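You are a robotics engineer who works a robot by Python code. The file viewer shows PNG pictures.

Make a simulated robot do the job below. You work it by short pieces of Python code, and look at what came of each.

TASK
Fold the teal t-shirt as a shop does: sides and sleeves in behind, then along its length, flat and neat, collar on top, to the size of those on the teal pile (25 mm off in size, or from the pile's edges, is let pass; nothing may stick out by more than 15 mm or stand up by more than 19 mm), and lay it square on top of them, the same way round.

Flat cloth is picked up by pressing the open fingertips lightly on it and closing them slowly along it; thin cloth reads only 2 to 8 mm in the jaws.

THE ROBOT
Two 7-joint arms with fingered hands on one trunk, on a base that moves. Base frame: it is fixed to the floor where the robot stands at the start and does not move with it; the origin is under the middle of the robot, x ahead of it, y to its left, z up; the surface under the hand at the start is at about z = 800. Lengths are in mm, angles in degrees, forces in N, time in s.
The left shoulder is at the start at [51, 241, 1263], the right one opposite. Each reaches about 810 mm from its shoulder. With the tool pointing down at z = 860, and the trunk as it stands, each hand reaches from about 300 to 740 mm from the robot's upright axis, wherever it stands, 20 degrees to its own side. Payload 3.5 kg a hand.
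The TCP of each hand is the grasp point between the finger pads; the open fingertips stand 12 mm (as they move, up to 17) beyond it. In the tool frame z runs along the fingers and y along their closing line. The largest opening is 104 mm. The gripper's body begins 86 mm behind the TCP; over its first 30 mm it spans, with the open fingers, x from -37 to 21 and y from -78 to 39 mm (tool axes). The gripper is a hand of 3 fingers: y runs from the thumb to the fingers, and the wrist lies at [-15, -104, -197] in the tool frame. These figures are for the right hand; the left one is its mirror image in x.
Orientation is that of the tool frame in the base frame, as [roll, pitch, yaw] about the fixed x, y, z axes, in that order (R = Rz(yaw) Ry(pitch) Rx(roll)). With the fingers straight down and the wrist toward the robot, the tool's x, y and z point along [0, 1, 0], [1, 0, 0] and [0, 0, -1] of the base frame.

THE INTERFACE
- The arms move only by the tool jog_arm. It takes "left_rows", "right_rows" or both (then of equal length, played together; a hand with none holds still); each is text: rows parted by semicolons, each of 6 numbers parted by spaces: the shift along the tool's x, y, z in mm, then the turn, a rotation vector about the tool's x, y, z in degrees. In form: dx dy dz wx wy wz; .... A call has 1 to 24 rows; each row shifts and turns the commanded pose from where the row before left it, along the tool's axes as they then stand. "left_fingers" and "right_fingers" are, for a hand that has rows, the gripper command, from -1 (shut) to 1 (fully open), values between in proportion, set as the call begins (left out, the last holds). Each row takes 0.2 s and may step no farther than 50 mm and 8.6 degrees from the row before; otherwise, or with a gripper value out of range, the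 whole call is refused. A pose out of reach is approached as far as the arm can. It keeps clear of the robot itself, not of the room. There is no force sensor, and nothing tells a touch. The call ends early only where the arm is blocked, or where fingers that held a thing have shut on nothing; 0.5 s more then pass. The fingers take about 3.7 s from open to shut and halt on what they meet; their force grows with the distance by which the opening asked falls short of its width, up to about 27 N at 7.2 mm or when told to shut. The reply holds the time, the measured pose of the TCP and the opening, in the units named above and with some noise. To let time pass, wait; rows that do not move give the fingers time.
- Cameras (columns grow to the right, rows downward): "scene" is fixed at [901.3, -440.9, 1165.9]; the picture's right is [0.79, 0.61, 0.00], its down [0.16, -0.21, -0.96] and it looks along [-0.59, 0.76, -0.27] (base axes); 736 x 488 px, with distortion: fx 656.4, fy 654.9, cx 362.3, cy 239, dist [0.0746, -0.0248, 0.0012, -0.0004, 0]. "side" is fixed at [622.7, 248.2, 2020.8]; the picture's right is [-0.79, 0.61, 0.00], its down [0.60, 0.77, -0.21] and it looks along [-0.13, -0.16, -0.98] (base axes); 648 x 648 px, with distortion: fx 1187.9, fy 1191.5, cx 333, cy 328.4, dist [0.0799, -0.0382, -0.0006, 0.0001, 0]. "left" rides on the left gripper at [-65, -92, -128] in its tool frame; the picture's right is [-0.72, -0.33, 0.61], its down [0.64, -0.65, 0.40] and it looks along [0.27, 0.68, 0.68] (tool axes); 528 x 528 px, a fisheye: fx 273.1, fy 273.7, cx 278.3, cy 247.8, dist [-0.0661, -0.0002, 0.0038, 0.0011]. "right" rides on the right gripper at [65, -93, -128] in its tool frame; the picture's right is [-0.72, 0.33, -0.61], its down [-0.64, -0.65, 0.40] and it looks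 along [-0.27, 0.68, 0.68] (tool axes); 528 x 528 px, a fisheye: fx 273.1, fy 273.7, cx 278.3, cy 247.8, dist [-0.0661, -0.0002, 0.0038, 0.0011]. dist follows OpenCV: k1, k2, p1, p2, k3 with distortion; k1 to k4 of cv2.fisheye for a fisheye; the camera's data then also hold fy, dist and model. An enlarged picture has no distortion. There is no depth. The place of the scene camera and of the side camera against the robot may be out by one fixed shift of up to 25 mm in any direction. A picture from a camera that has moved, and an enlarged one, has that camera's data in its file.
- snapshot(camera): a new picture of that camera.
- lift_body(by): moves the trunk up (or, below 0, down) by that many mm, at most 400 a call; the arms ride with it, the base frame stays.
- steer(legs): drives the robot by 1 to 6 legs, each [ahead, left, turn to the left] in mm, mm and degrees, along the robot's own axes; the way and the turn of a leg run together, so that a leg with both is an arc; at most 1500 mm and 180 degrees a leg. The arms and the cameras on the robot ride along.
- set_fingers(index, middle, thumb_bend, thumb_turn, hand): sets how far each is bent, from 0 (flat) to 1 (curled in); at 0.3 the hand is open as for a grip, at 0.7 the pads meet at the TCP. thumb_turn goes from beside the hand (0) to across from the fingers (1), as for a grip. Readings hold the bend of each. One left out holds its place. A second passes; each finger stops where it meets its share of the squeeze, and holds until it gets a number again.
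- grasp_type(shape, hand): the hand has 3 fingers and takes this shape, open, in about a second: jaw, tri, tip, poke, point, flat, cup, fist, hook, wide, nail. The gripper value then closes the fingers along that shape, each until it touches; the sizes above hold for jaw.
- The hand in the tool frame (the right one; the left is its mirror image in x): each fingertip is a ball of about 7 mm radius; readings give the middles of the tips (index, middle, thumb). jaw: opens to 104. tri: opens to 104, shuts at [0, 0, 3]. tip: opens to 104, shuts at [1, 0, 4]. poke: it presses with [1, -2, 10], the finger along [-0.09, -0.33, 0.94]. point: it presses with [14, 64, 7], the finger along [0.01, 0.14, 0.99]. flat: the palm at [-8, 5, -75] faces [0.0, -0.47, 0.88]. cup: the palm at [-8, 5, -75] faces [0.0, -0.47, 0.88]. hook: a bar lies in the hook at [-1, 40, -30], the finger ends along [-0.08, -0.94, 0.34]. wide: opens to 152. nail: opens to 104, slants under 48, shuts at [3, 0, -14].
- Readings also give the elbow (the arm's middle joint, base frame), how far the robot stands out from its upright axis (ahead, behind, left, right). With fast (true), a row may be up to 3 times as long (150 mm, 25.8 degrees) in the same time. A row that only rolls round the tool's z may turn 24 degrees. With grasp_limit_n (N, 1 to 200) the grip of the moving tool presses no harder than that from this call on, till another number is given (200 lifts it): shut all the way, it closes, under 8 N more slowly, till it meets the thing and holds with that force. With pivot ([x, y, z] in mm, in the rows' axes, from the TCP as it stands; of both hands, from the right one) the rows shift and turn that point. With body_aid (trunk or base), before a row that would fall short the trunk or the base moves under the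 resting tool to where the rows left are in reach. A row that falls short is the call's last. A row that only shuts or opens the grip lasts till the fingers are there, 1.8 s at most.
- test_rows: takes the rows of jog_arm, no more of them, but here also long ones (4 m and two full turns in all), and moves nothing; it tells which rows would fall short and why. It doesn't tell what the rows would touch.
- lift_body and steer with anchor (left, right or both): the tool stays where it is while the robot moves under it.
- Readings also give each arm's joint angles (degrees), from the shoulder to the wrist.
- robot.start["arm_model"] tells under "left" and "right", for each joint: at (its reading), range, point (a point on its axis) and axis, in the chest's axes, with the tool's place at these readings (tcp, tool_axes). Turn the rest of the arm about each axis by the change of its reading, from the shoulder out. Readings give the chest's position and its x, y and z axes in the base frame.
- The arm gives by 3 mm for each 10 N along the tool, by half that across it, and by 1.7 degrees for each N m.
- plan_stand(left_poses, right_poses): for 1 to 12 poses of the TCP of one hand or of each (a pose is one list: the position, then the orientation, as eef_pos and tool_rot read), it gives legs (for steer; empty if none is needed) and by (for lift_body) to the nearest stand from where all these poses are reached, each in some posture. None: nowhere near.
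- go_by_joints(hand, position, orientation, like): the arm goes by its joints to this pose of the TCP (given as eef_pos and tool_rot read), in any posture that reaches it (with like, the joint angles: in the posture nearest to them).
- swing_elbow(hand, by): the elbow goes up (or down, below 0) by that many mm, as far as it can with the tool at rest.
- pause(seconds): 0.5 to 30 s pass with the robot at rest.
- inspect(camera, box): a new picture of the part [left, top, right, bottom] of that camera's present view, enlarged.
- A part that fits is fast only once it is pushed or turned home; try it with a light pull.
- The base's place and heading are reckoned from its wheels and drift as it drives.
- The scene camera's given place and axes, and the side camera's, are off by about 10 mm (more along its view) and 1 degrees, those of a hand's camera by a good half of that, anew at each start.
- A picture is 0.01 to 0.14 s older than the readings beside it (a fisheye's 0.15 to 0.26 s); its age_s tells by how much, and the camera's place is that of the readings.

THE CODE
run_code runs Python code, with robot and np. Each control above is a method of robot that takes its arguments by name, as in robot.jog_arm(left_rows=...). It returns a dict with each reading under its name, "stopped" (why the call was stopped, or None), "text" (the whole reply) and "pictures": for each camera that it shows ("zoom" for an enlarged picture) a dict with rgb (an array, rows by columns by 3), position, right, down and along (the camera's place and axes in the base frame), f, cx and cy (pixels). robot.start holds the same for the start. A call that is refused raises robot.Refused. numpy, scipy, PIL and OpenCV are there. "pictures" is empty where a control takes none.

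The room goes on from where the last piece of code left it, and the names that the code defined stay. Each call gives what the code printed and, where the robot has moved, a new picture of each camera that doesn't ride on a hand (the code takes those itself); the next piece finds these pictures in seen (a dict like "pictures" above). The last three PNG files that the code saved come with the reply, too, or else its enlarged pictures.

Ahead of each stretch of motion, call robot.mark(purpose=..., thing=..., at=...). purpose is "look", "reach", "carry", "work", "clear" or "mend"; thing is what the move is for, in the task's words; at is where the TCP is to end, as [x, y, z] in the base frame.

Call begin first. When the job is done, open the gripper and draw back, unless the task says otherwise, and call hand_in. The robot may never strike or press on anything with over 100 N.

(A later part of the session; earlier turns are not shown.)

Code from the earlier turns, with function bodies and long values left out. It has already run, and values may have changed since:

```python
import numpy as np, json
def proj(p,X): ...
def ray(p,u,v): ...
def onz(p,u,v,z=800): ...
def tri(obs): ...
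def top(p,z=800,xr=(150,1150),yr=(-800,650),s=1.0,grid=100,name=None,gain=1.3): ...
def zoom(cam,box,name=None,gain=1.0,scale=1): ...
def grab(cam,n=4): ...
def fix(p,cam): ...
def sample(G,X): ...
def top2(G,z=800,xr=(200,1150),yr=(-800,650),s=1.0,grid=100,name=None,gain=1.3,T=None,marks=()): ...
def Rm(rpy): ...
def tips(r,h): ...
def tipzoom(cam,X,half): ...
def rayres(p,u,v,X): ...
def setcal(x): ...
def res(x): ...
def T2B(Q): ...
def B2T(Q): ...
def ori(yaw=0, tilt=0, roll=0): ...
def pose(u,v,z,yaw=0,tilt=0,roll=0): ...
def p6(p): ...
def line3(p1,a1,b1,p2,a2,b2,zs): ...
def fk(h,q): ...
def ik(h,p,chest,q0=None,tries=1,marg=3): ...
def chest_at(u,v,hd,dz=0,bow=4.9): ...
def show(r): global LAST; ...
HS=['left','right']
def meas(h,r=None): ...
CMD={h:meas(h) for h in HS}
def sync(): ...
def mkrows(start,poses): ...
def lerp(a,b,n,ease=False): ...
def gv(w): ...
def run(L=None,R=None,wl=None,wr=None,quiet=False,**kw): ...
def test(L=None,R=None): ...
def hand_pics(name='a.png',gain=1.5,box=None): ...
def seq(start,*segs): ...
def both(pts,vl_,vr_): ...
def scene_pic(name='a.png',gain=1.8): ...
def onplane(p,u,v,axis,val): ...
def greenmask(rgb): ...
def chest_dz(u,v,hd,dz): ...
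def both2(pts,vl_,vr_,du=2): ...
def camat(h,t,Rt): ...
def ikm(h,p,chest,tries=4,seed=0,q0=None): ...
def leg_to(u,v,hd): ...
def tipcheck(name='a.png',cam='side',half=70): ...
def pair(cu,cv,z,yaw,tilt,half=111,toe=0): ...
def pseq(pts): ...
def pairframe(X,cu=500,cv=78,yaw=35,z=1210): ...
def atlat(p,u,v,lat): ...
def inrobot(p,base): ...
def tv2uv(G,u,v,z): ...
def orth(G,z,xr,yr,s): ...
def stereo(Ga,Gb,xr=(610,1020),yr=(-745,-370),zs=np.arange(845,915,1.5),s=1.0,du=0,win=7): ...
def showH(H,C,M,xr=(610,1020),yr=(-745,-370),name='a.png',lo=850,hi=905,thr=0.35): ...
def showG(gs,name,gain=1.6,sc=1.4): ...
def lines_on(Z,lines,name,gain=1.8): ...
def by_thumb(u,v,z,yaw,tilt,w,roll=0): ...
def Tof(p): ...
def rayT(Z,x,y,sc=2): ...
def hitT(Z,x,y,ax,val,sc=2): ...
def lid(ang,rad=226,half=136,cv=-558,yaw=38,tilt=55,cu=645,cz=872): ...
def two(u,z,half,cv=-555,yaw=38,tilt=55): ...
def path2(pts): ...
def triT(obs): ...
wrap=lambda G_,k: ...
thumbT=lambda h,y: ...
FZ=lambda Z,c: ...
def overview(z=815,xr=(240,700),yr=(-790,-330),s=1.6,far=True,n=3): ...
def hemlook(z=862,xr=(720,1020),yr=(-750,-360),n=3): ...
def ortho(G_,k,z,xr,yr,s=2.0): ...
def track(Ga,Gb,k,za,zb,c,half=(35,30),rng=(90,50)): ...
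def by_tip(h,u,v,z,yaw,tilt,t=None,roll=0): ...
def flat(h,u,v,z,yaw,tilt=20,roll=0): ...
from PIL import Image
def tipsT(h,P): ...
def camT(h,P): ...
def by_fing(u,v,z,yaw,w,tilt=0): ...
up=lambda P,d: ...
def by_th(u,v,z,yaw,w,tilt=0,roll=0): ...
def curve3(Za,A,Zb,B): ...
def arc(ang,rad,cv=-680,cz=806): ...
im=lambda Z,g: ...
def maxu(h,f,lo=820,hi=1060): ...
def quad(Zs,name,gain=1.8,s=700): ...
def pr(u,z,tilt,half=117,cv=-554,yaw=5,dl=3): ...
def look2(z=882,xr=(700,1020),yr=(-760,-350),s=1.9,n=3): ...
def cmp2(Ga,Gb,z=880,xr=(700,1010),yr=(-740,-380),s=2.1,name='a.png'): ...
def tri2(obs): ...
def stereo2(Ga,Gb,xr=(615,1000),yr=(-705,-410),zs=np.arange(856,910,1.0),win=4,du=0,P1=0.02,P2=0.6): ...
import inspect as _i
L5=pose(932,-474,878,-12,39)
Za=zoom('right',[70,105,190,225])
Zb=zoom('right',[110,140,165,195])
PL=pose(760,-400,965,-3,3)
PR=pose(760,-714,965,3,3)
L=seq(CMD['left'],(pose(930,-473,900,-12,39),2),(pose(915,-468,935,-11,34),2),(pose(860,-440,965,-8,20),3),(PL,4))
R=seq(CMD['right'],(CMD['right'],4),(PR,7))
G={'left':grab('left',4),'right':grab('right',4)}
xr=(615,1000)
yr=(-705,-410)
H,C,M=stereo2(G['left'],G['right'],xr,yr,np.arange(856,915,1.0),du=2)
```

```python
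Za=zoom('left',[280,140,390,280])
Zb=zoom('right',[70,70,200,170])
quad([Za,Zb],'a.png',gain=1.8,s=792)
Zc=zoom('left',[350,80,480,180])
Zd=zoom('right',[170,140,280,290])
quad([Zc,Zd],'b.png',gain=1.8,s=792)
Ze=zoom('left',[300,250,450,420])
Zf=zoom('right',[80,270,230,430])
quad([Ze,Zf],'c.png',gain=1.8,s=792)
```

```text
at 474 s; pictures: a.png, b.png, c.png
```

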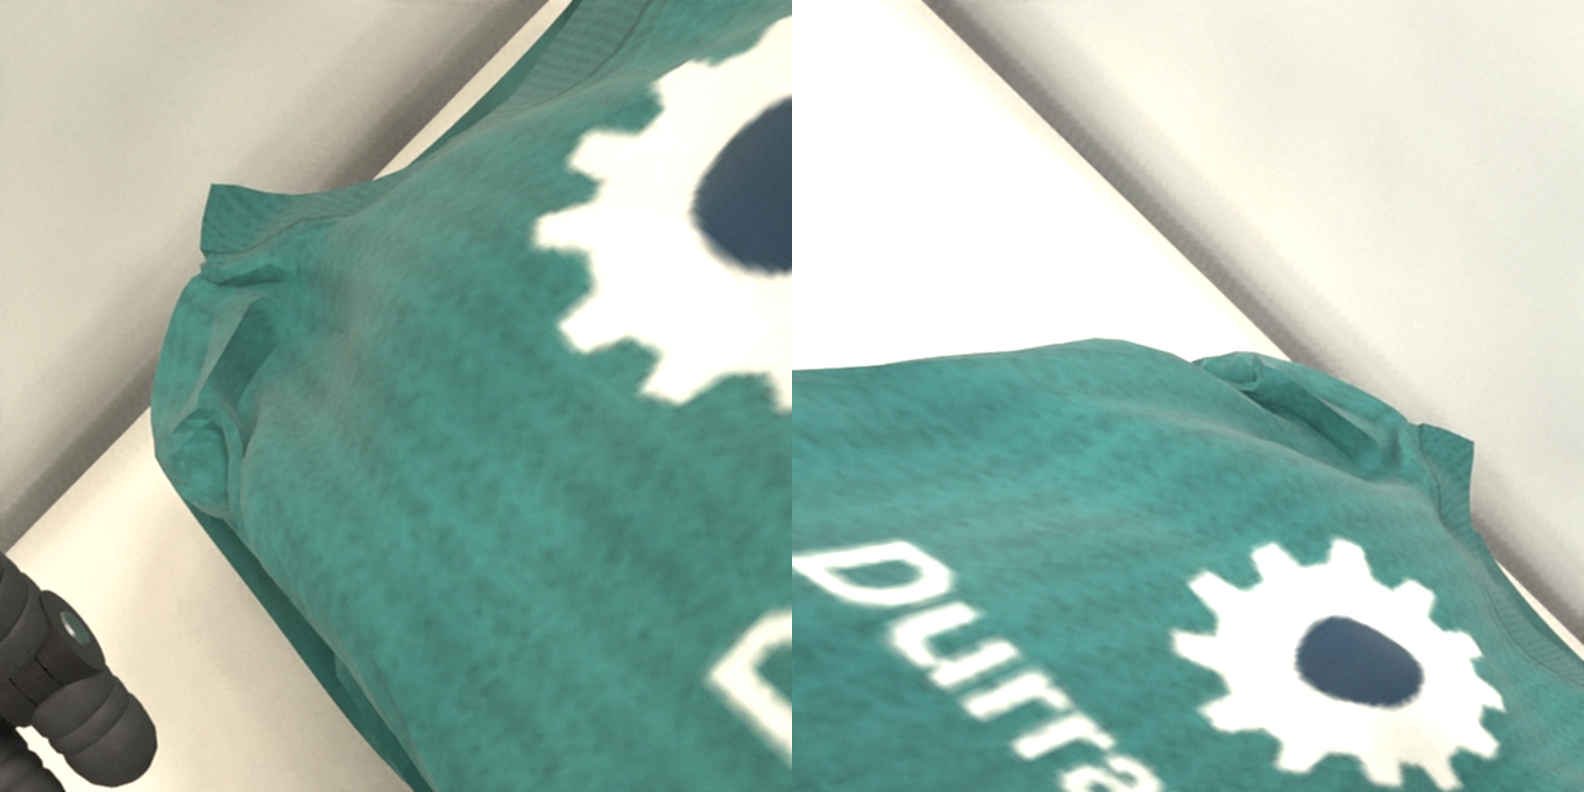

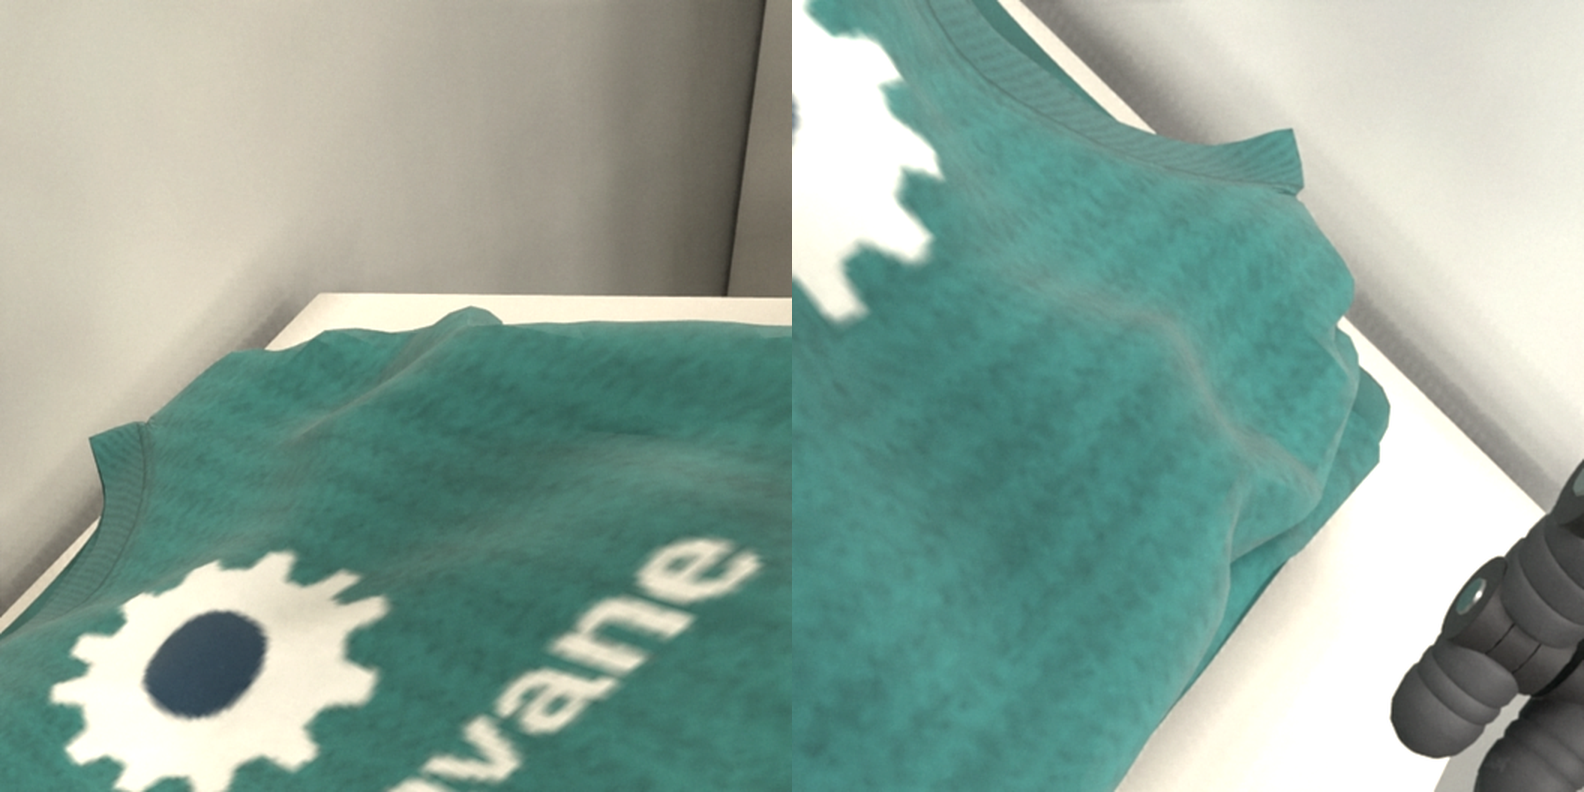

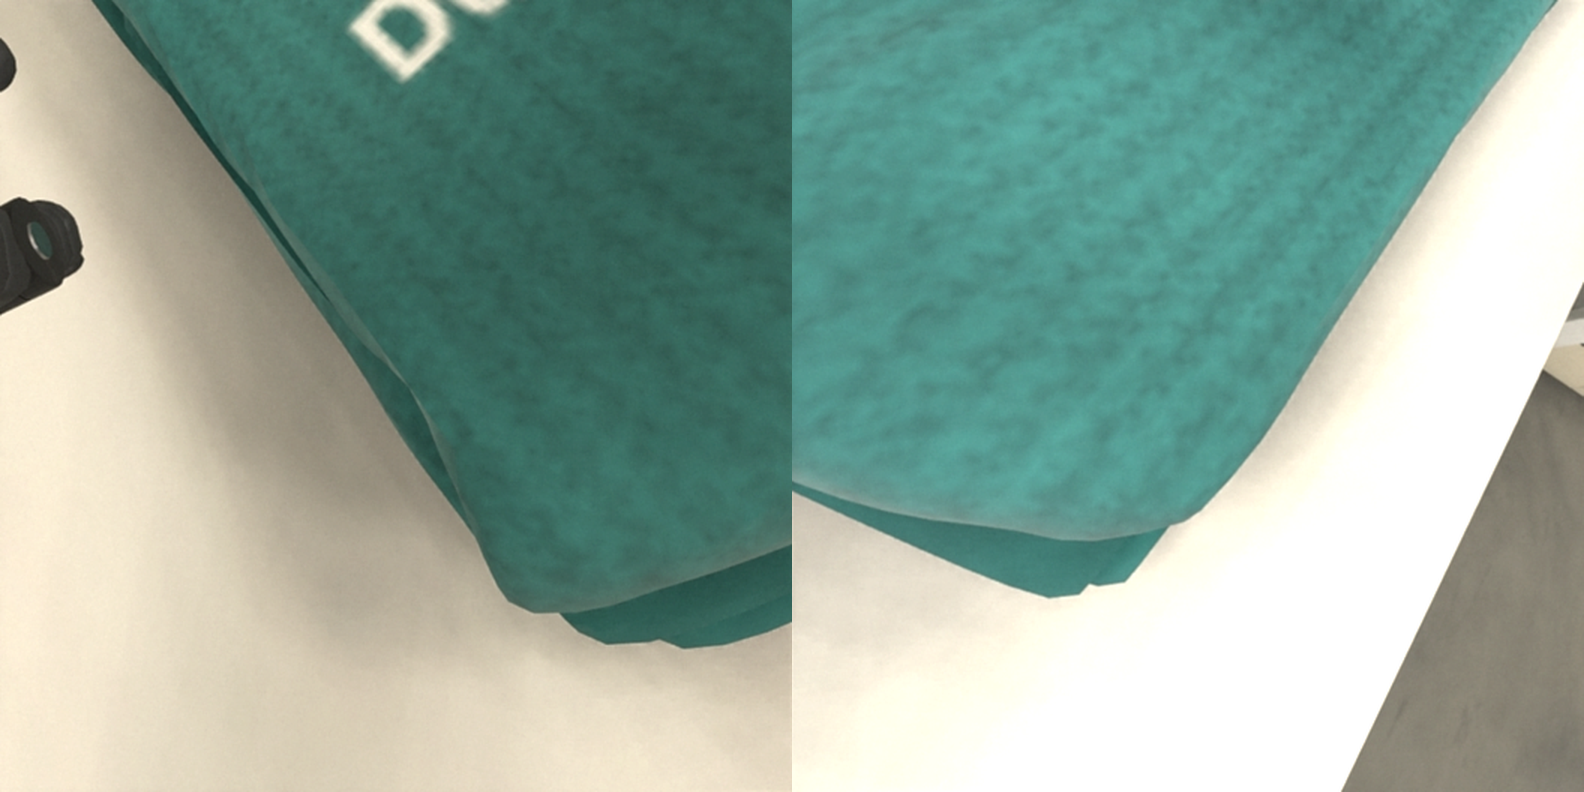

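```python
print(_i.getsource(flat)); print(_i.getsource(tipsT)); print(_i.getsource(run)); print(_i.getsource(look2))
import linecache
ks=[k for k in linecache.cache if k.startswith('code')]
ks.sort(key=lambda s:int(s[4:]))
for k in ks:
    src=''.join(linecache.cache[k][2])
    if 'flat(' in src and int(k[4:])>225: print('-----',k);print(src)
```

```text
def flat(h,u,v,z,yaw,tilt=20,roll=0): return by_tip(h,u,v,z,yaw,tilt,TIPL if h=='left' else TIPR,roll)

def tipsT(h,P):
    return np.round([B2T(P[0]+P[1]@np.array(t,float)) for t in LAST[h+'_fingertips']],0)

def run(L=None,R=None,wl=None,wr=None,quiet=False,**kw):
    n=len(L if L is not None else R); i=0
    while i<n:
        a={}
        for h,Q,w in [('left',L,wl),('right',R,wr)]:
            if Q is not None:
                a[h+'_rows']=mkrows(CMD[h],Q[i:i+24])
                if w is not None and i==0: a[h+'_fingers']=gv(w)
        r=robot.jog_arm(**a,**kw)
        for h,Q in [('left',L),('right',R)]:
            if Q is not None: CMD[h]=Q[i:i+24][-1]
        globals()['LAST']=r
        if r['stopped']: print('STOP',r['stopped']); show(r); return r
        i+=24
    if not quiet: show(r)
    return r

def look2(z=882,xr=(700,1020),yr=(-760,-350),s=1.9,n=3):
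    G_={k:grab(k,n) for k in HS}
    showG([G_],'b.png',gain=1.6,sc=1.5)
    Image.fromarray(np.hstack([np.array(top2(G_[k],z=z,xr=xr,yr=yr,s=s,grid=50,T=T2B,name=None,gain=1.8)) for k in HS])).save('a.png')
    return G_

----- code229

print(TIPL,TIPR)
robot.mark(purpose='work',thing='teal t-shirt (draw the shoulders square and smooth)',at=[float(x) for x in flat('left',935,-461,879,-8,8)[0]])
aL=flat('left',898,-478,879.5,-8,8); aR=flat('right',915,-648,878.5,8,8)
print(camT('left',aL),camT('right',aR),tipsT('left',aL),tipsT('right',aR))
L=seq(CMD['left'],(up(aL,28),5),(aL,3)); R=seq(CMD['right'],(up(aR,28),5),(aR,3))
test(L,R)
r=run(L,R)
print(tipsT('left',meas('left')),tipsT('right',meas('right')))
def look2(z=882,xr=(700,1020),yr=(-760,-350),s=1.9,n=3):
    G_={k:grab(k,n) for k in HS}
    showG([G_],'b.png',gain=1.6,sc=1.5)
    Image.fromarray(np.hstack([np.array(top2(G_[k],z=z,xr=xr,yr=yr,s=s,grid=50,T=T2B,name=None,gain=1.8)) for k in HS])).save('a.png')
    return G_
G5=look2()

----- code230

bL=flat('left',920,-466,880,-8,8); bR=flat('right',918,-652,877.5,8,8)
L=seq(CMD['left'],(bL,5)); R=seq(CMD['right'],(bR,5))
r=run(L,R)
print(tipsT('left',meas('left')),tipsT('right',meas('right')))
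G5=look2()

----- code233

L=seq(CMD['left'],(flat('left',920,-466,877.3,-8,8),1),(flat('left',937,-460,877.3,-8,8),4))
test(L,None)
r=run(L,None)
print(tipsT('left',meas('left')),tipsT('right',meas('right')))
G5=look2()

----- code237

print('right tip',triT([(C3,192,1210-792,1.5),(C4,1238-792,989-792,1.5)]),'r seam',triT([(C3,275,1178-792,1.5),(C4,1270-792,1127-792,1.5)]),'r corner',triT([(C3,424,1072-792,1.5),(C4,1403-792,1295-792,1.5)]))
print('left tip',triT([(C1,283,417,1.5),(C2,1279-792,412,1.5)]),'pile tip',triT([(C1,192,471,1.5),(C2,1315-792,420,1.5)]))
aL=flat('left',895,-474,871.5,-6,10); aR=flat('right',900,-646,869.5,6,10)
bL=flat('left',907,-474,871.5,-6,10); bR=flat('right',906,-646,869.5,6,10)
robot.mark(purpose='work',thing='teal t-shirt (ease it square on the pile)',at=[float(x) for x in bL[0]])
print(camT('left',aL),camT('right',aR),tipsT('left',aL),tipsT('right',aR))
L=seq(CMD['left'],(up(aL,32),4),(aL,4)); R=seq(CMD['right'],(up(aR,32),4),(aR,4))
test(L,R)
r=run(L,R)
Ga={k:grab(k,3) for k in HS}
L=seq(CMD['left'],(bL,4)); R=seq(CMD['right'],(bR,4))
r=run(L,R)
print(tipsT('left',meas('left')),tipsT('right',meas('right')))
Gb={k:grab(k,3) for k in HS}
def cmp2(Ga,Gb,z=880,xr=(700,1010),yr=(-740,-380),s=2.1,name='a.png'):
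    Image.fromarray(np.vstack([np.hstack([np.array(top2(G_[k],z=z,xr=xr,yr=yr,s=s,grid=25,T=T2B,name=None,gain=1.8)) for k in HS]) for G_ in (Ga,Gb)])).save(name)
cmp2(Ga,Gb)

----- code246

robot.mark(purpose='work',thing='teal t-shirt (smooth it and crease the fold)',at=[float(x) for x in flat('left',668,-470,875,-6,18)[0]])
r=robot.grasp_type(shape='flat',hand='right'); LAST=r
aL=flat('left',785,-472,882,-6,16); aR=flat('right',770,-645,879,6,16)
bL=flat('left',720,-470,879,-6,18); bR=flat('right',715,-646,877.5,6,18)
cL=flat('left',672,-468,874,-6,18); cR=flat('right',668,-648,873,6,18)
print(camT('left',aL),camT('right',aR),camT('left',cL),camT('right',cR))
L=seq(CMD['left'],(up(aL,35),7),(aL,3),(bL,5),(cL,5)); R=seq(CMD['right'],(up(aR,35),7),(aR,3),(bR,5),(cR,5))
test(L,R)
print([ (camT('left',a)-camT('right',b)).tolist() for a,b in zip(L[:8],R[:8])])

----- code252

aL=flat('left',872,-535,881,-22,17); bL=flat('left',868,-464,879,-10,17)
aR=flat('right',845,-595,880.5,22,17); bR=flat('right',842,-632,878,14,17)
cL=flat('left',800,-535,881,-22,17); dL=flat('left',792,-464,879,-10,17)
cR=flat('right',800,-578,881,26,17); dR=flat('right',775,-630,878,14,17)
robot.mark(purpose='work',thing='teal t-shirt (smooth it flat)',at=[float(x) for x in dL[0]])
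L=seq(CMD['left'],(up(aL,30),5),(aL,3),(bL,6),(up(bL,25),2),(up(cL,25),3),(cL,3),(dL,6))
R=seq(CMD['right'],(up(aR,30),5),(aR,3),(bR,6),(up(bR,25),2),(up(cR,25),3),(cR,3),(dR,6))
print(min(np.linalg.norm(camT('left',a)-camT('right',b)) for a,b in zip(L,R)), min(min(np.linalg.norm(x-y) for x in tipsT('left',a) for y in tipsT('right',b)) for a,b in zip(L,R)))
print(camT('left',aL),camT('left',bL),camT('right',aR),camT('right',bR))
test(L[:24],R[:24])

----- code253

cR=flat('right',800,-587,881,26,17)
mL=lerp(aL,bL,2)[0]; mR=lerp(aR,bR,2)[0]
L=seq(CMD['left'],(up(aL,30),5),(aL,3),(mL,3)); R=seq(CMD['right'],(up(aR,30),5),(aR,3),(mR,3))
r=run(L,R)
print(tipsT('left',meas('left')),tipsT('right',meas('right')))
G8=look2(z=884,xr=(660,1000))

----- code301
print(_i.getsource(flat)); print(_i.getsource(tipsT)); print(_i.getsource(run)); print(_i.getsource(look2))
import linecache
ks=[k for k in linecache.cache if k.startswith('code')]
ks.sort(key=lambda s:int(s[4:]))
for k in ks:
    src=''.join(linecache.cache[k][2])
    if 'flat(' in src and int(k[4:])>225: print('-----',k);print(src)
at 474 s; pictures: none, as the robot has not moved
```

```python
aL=flat('left',915,-490,882,-10,15); aR=flat('right',898,-648,879,8,15)
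bL=flat('left',790,-486,881.5,-9,16); bR=flat('right',780,-647,878.5,8,16)
cL=flat('left',725,-474,879,-7,18); cR=flat('right',720,-647,877.5,7,18)
dL=flat('left',676,-468,875,-6,18); dR=flat('right',672,-648,874,6,18)
L=seq(CMD['left'],(up(aL,40),6),(aL,4),(bL,8),(cL,3),(dL,3)); R=seq(CMD['right'],(up(aR,40),6),(aR,4),(bR,8),(cR,3),(dR,3))
print(min(np.linalg.norm(camT('left',a)-camT('right',b)) for a,b in zip(L,R)), camT('left',aL),camT('right',aR),camT('left',dL))
test(L,R)
```

```text
114.77804668141029 [ 702. -508.  937.] [ 686. -623.  934.] [ 462. -500.  920.]
every row is in reach
left fingertips at the last pose, as now bent (base frame): [[655.0, -400.0, 829.0], [655.0, -383.0, 829.0], [612.0, -394.0, 816.0]]
right fingertips at the last pose, as now bent (base frame): [[667.0, -601.0, 827.0], [670.0, -618.0, 827.0], [631.0, -614.0, 816.0]]
at 474 s; pictures: scene, side
```

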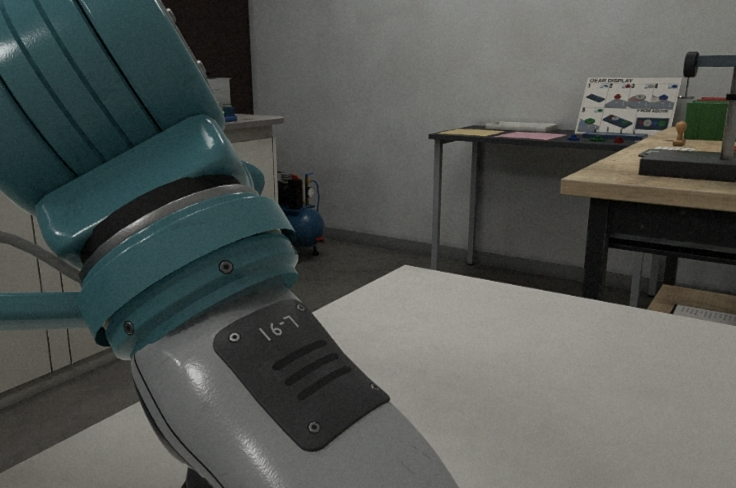

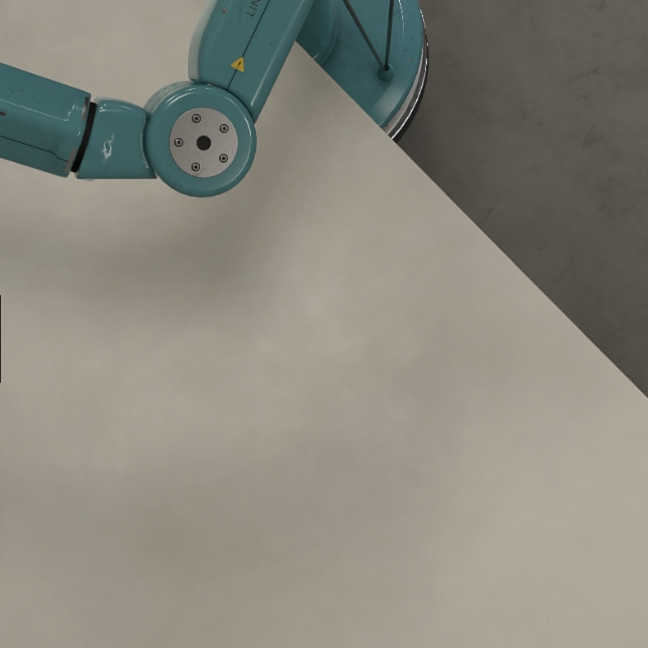

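```python
robot.mark(purpose='work',thing='teal t-shirt (smooth it flat)',at=[float(x) for x in dL[0]])
r=robot.grasp_type(shape='flat',hand='left'); LAST=r
r=robot.grasp_type(shape='flat',hand='right'); LAST=r
print(LAST['left_shape'],LAST['right_shape'],tipsT('left',aL),tipsT('right',aR))
assert tipsT('left',aL)[:,2].min()>870 and tipsT('right',aR)[:,2].min()>870
r=run(L[:18],R[:18])
G8=look2(z=882,xr=(700,1020),yr=(-740,-380))
```

```text
flat flat [[ 916. -491.  885.]
 [ 931. -471.  883.]
 [ 867. -513.  898.]] [[ 897. -647.  877.]
 [ 910. -668.  873.]
 [ 848. -619.  891.]]
left T [ 708.5 -463.2  835.1] rot [164.1, 0.2, 86.1] w 96.0 q [55.7, 26.6, -63.3, 101.6, 8.4, -69.3, 59.4] elb [ 415. -185.  966.] tips [[-12.0, 96.0, -26.5], [11.2, 107.3, -24.4], [-41.4, 56.2, -47.8]]
right T [ 698.  -668.6  832. ] rot [164.1, -0.2, 103.2] w 0.0 q [39.2, 24.2, -40.5, 105.5, 7.6, -67.1, 38.0] elb [ 345. -884.  917.] tips [[11.7, 97.7, -25.6], [-10.8, 107.0, -20.7], [40.1, 56.1, -46.9]]
stopped None t 480.2 base [160.2, -517.7, 3.7] chest [ 176. -532. 1156.] bow 9.8 [-251.0, 503.0]
at 480 s; pictures: scene, side, b.png, a.png
```

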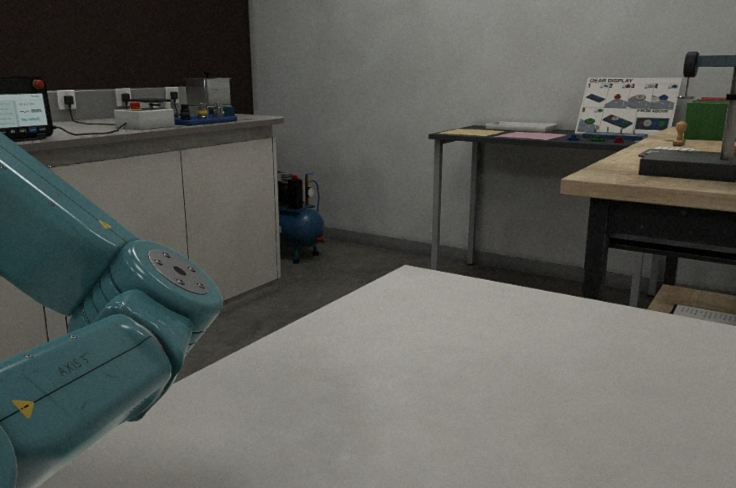

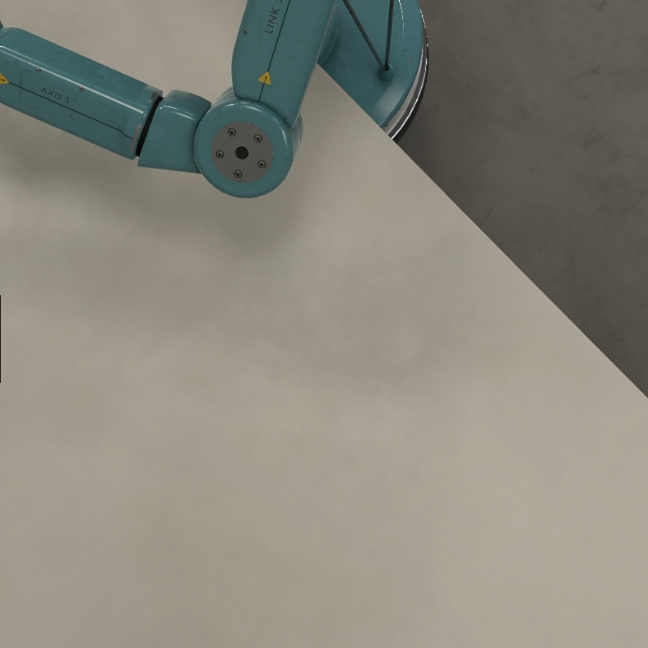

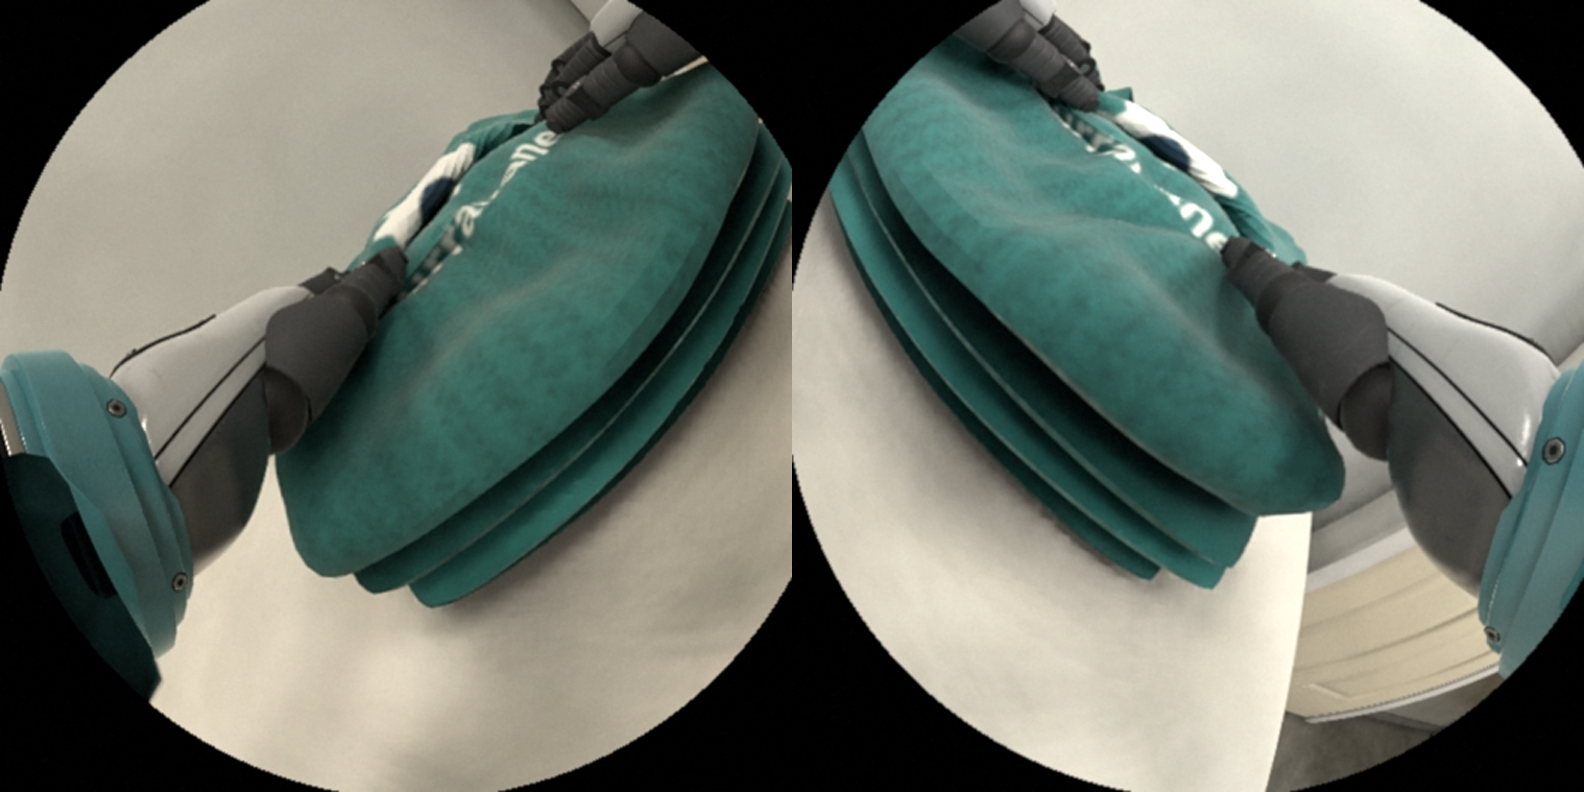

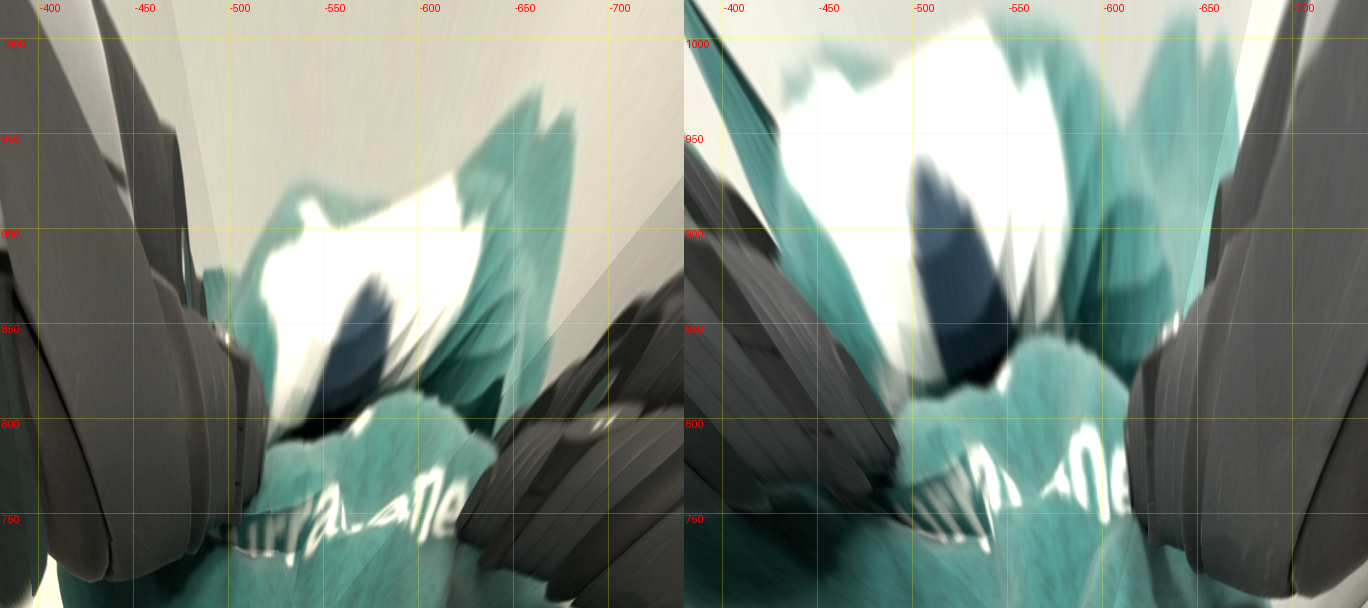

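```python
Za=zoom('left',[280,40,400,160])
Zb=zoom('right',[170,30,290,150])
quad([Za,Zb],'b.png',gain=1.8,s=792)
```

```text
at 481 s; pictures: b.png
```

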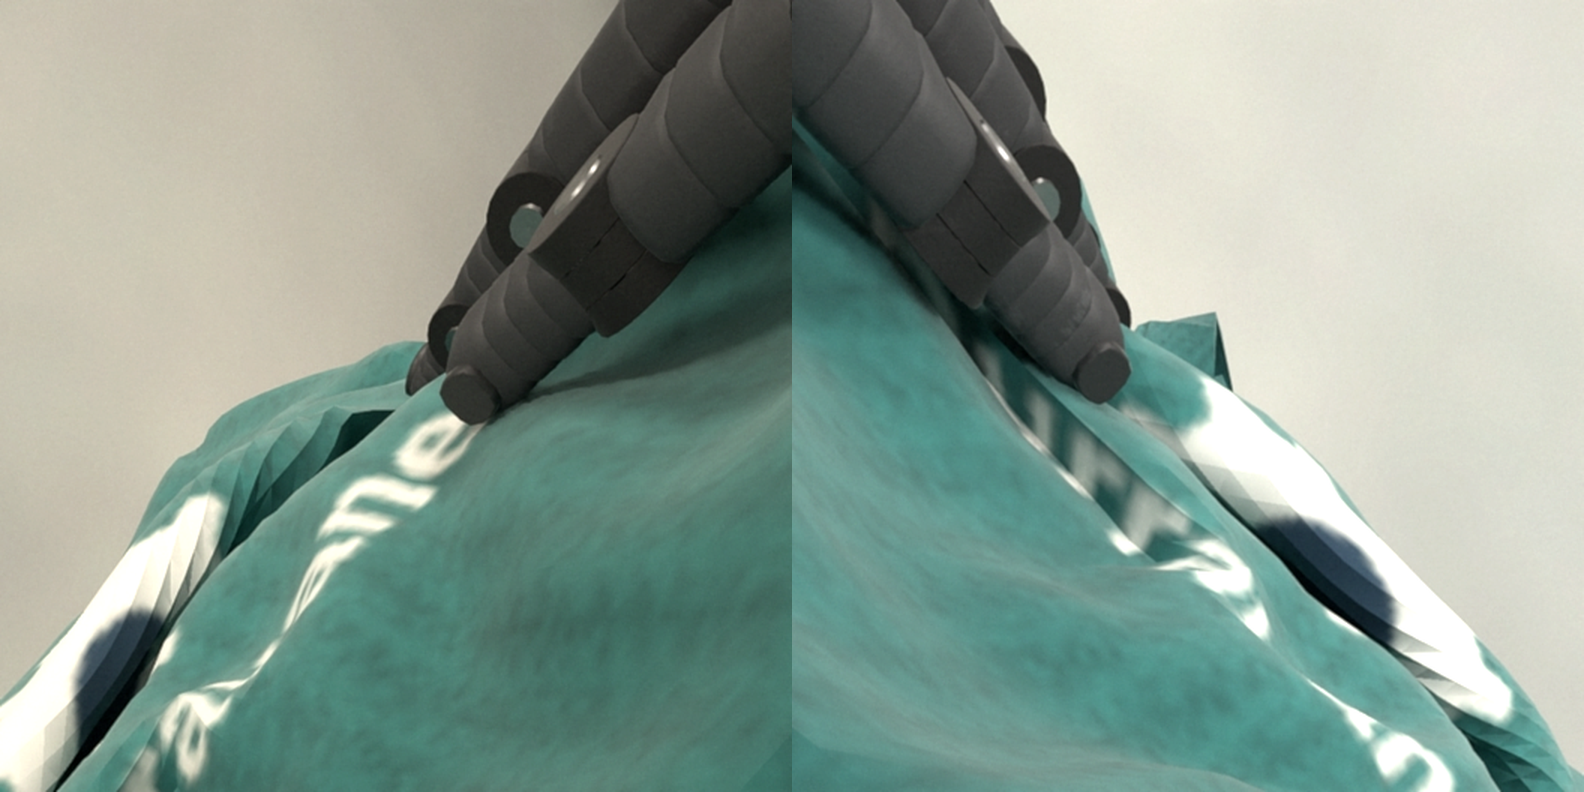

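```python
print(camT('left',CMD['left']),camT('right',CMD['right']),tipsT('left',meas('left')),tipsT('right',meas('right')))
for v in [-470,-480,-490,-500]: print(hitT(Zb,1215-792,313,1,v,1.5))
print('logo top',triT([(Za,135,612,1.5),(Zb,1385-792,600,1.5)]))
Zc=zoom('left',[230,70,350,190])
Zd=zoom('right',[220,70,340,190])
quad([Zc,Zd],'b.png',gain=1.8,s=792)
```

```text
[ 576. -507.  933.] [ 567. -622.  930.] [[ 791. -488.  887.]
 [ 806. -467.  888.]
 [ 742. -510.  897.]] [[ 782. -645.  883.]
 [ 796. -666.  881.]
 [ 733. -623.  893.]]
[ 842. -470.  902.]
[ 824. -480.  904.]
[ 806. -490.  906.]
[ 787. -500.  908.]
logo top (array([ 777., -562.,  895.]), [2.3, 2.3])
at 481 s; pictures: b.png
```

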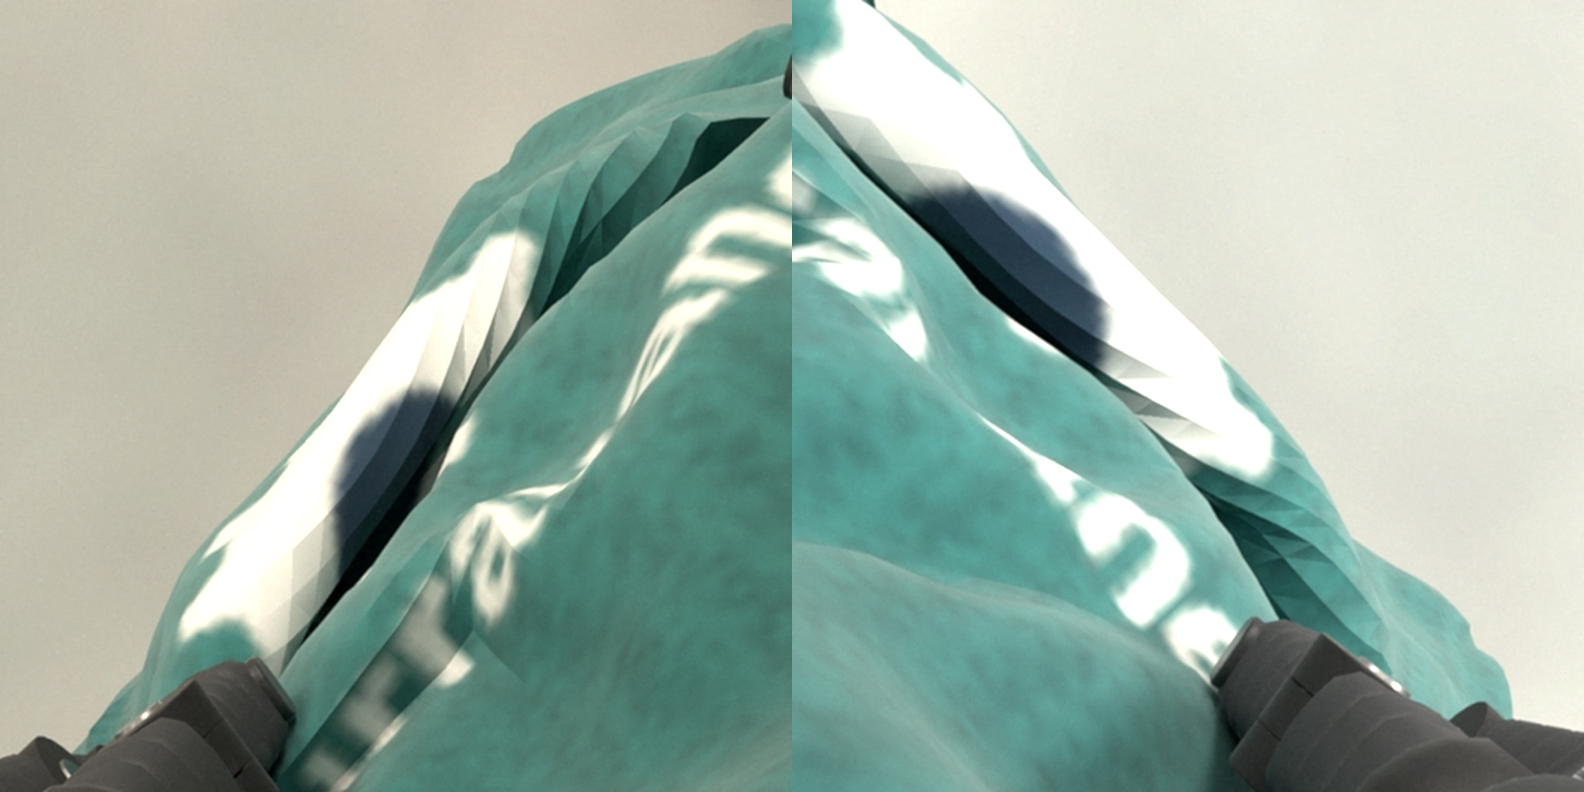

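```python
mL=flat('left',850,-488,881,-9.5,15.5); mR=flat('right',838,-647.5,878,8,15.5)
robot.mark(purpose='mend',thing='teal t-shirt (draw the pleat out)',at=[float(x) for x in aL[0]])
r=run(seq(CMD['left'],(mL,8)),seq(CMD['right'],(mR,8)))
print(tipsT('left',meas('left')),tipsT('right',meas('right')))
G8={k:grab(k,2) for k in HS}
showG([G8],'a.png',gain=1.6,sc=1.5)
Za=zoom('left',[260,40,420,200])
Zb=zoom('right',[140,30,300,190])
quad([Za,Zb],'b.png',gain=1.8,s=792)
```

```text
left T [ 768.3 -464.2  835.9] rot [164.2, 0.1, 85.7] w 0.0 q [61.5, 21.8, -63.1, 85.6, 13.5, -60.3, 54.3] elb [ 439. -209.  984.] tips [[-11.3, 96.5, -24.9], [10.8, 106.9, -19.1], [-41.4, 56.2, -47.8]]
right T [ 756.1 -669.8  833.1] rot [164.5, 0.0, 103.3] w 96.0 q [47.2, 19.6, -40.4, 89.9, 11.6, -61.3, 33.2] elb [ 381. -861.  936.] tips [[11.9, 96.4, -25.0], [-10.8, 106.0, -19.8], [40.1, 56.1, -46.9]]
stopped None t 483.1 base [160.1, -517.7, 3.7] chest [ 175. -531. 1157.] bow 9.8 [-251.0, 503.0]
[[ 851. -489.  886.]
 [ 866. -470.  883.]
 [ 802. -512.  897.]] [[ 840. -646.  883.]
 [ 854. -667.  881.]
 [ 792. -624.  893.]]
at 483 s; pictures: scene, side, a.png, b.png
```

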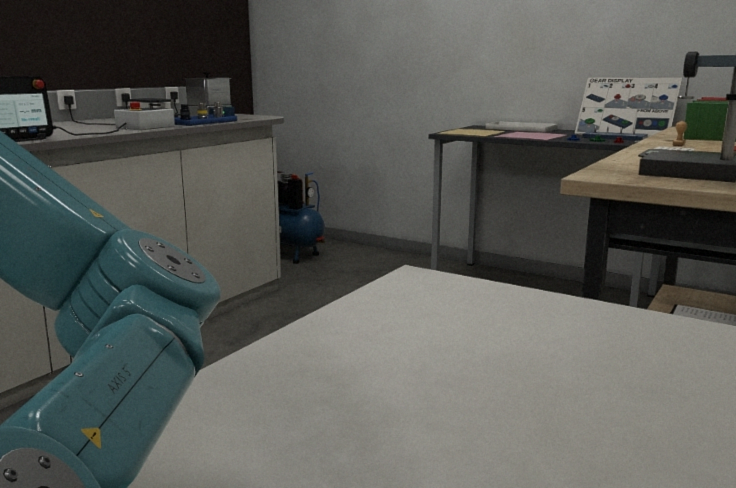

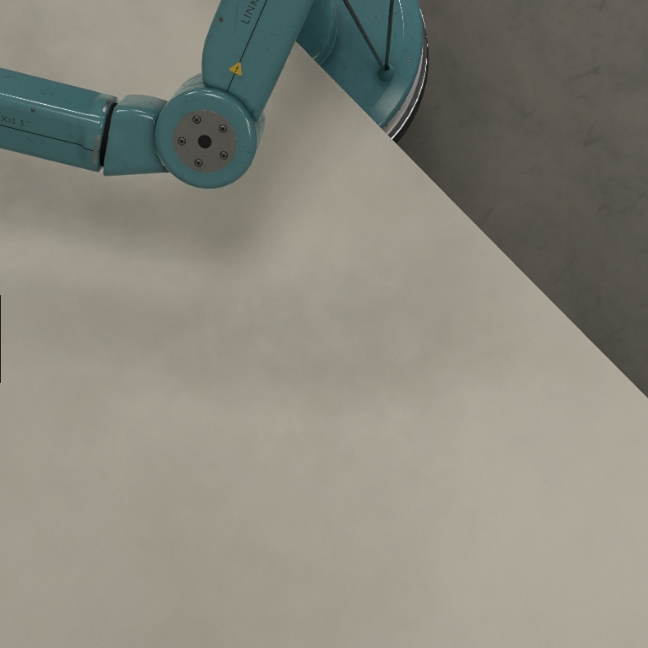

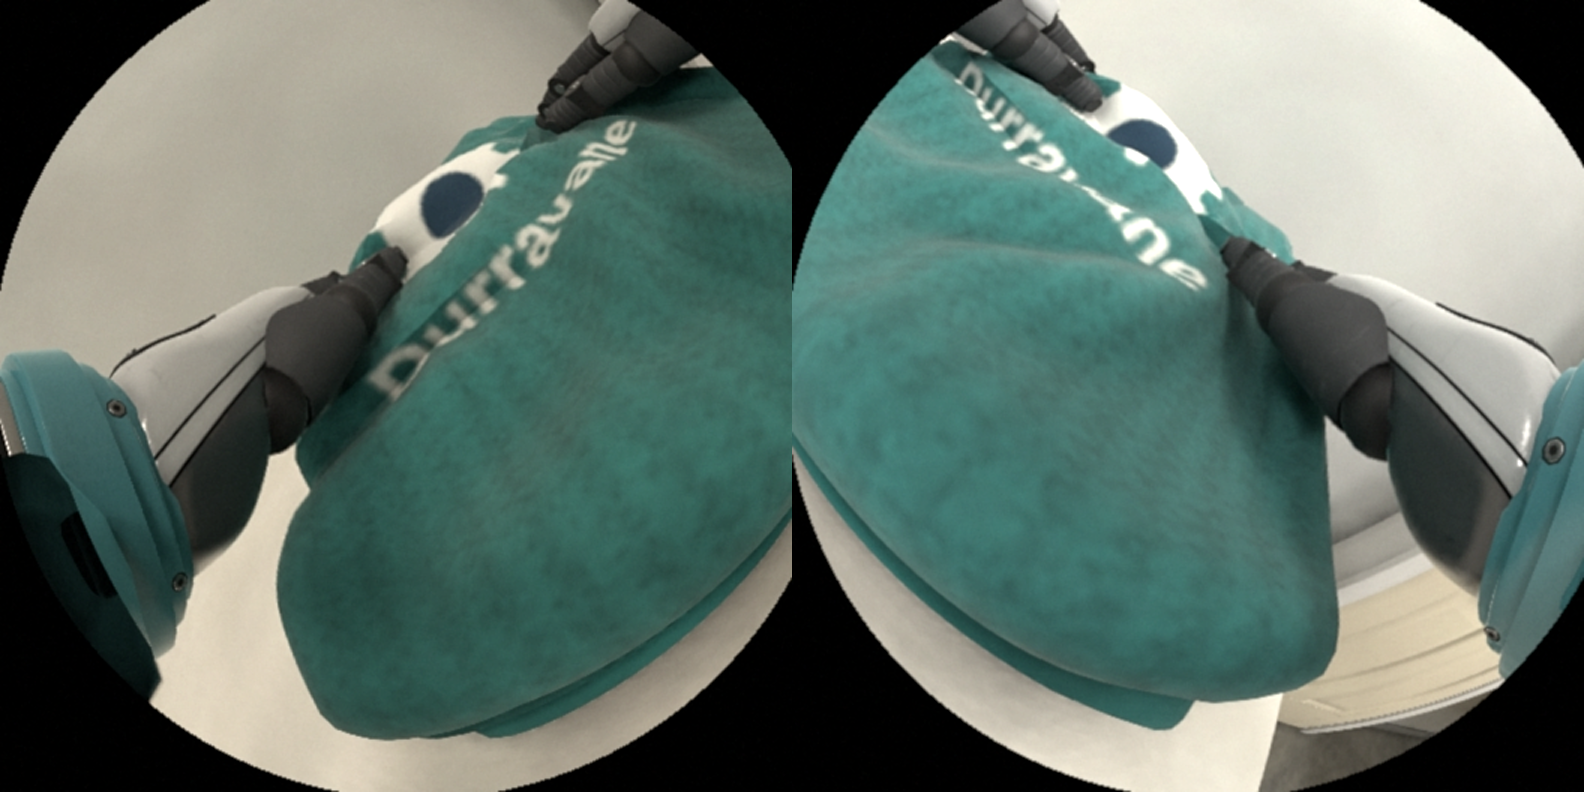

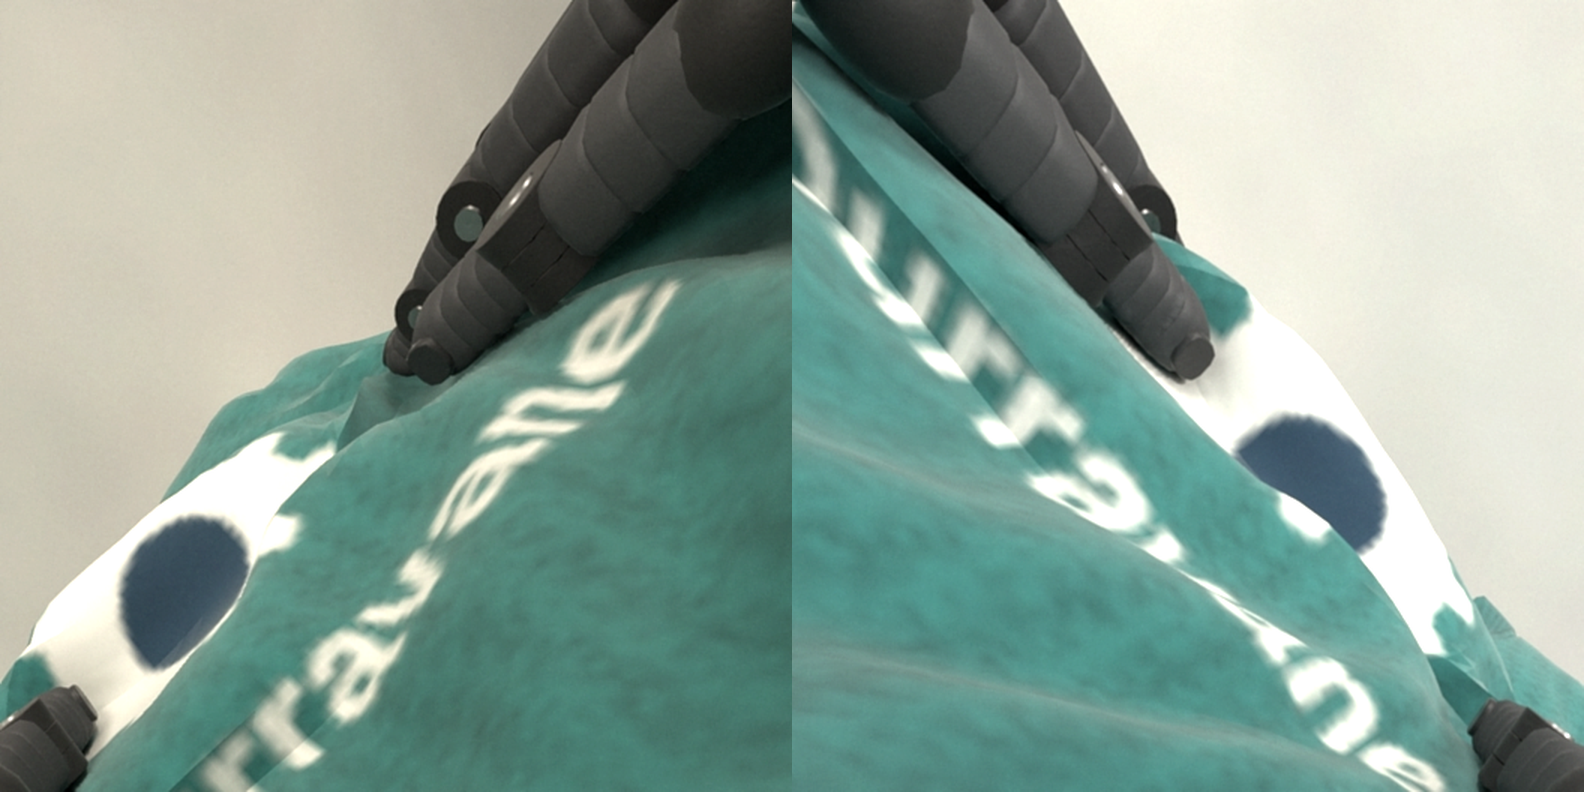

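```python
print('logo top',triT([(Za,190,518,1.5),(Zb,1335-792,428,1.5)]))
nL=flat('left',890,-489,880,-10,15); nR=flat('right',876,-648,877,8,15)
r=run(seq(CMD['left'],(nL,6)),seq(CMD['right'],(nR,6)))
print(tipsT('left',meas('left')),tipsT('right',meas('right')))
G8={k:grab(k,2) for k in HS}
showG([G8],'a.png',gain=1.6,sc=1.5)
Za=zoom('left',[260,40,420,200])
Zb=zoom('right',[140,30,300,190])
quad([Za,Zb],'b.png',gain=1.8,s=792)
```

```text
logo top (array([ 785., -555.,  905.]), [3.4, 3.4])
left T [ 807.9 -464.5  835.8] rot [164.8, 0.0, 85.0] w 0.0 q [65.6, 17.2, -62.4, 72.4, 18.0, -53.9, 48.4] elb [ 455. -233.  998.] tips [[-11.3, 96.5, -24.9], [11.2, 106.5, -20.2], [-40.5, 57.4, -46.9]]
right T [ 793.5 -671.2  832.6] rot [165.1, 0.2, 103.2] w 0.0 q [52.9, 16.0, -40.5, 78.0, 14.2, -56.8, 29.5] elb [ 405. -843.  953.] tips [[10.7, 95.9, -23.8], [-10.8, 106.0, -19.8], [40.1, 56.1, -46.9]]
stopped None t 484.8 base [160.1, -517.7, 3.7] chest [ 175. -532. 1157.] bow 9.8 [-251.0, 503.0]
[[ 891. -491.  885.]
 [ 906. -471.  883.]
 [ 843. -512.  896.]] [[ 878. -648.  880.]
 [ 891. -668.  879.]
 [ 830. -625.  892.]]
at 485 s; pictures: scene, side, a.png, b.png
```

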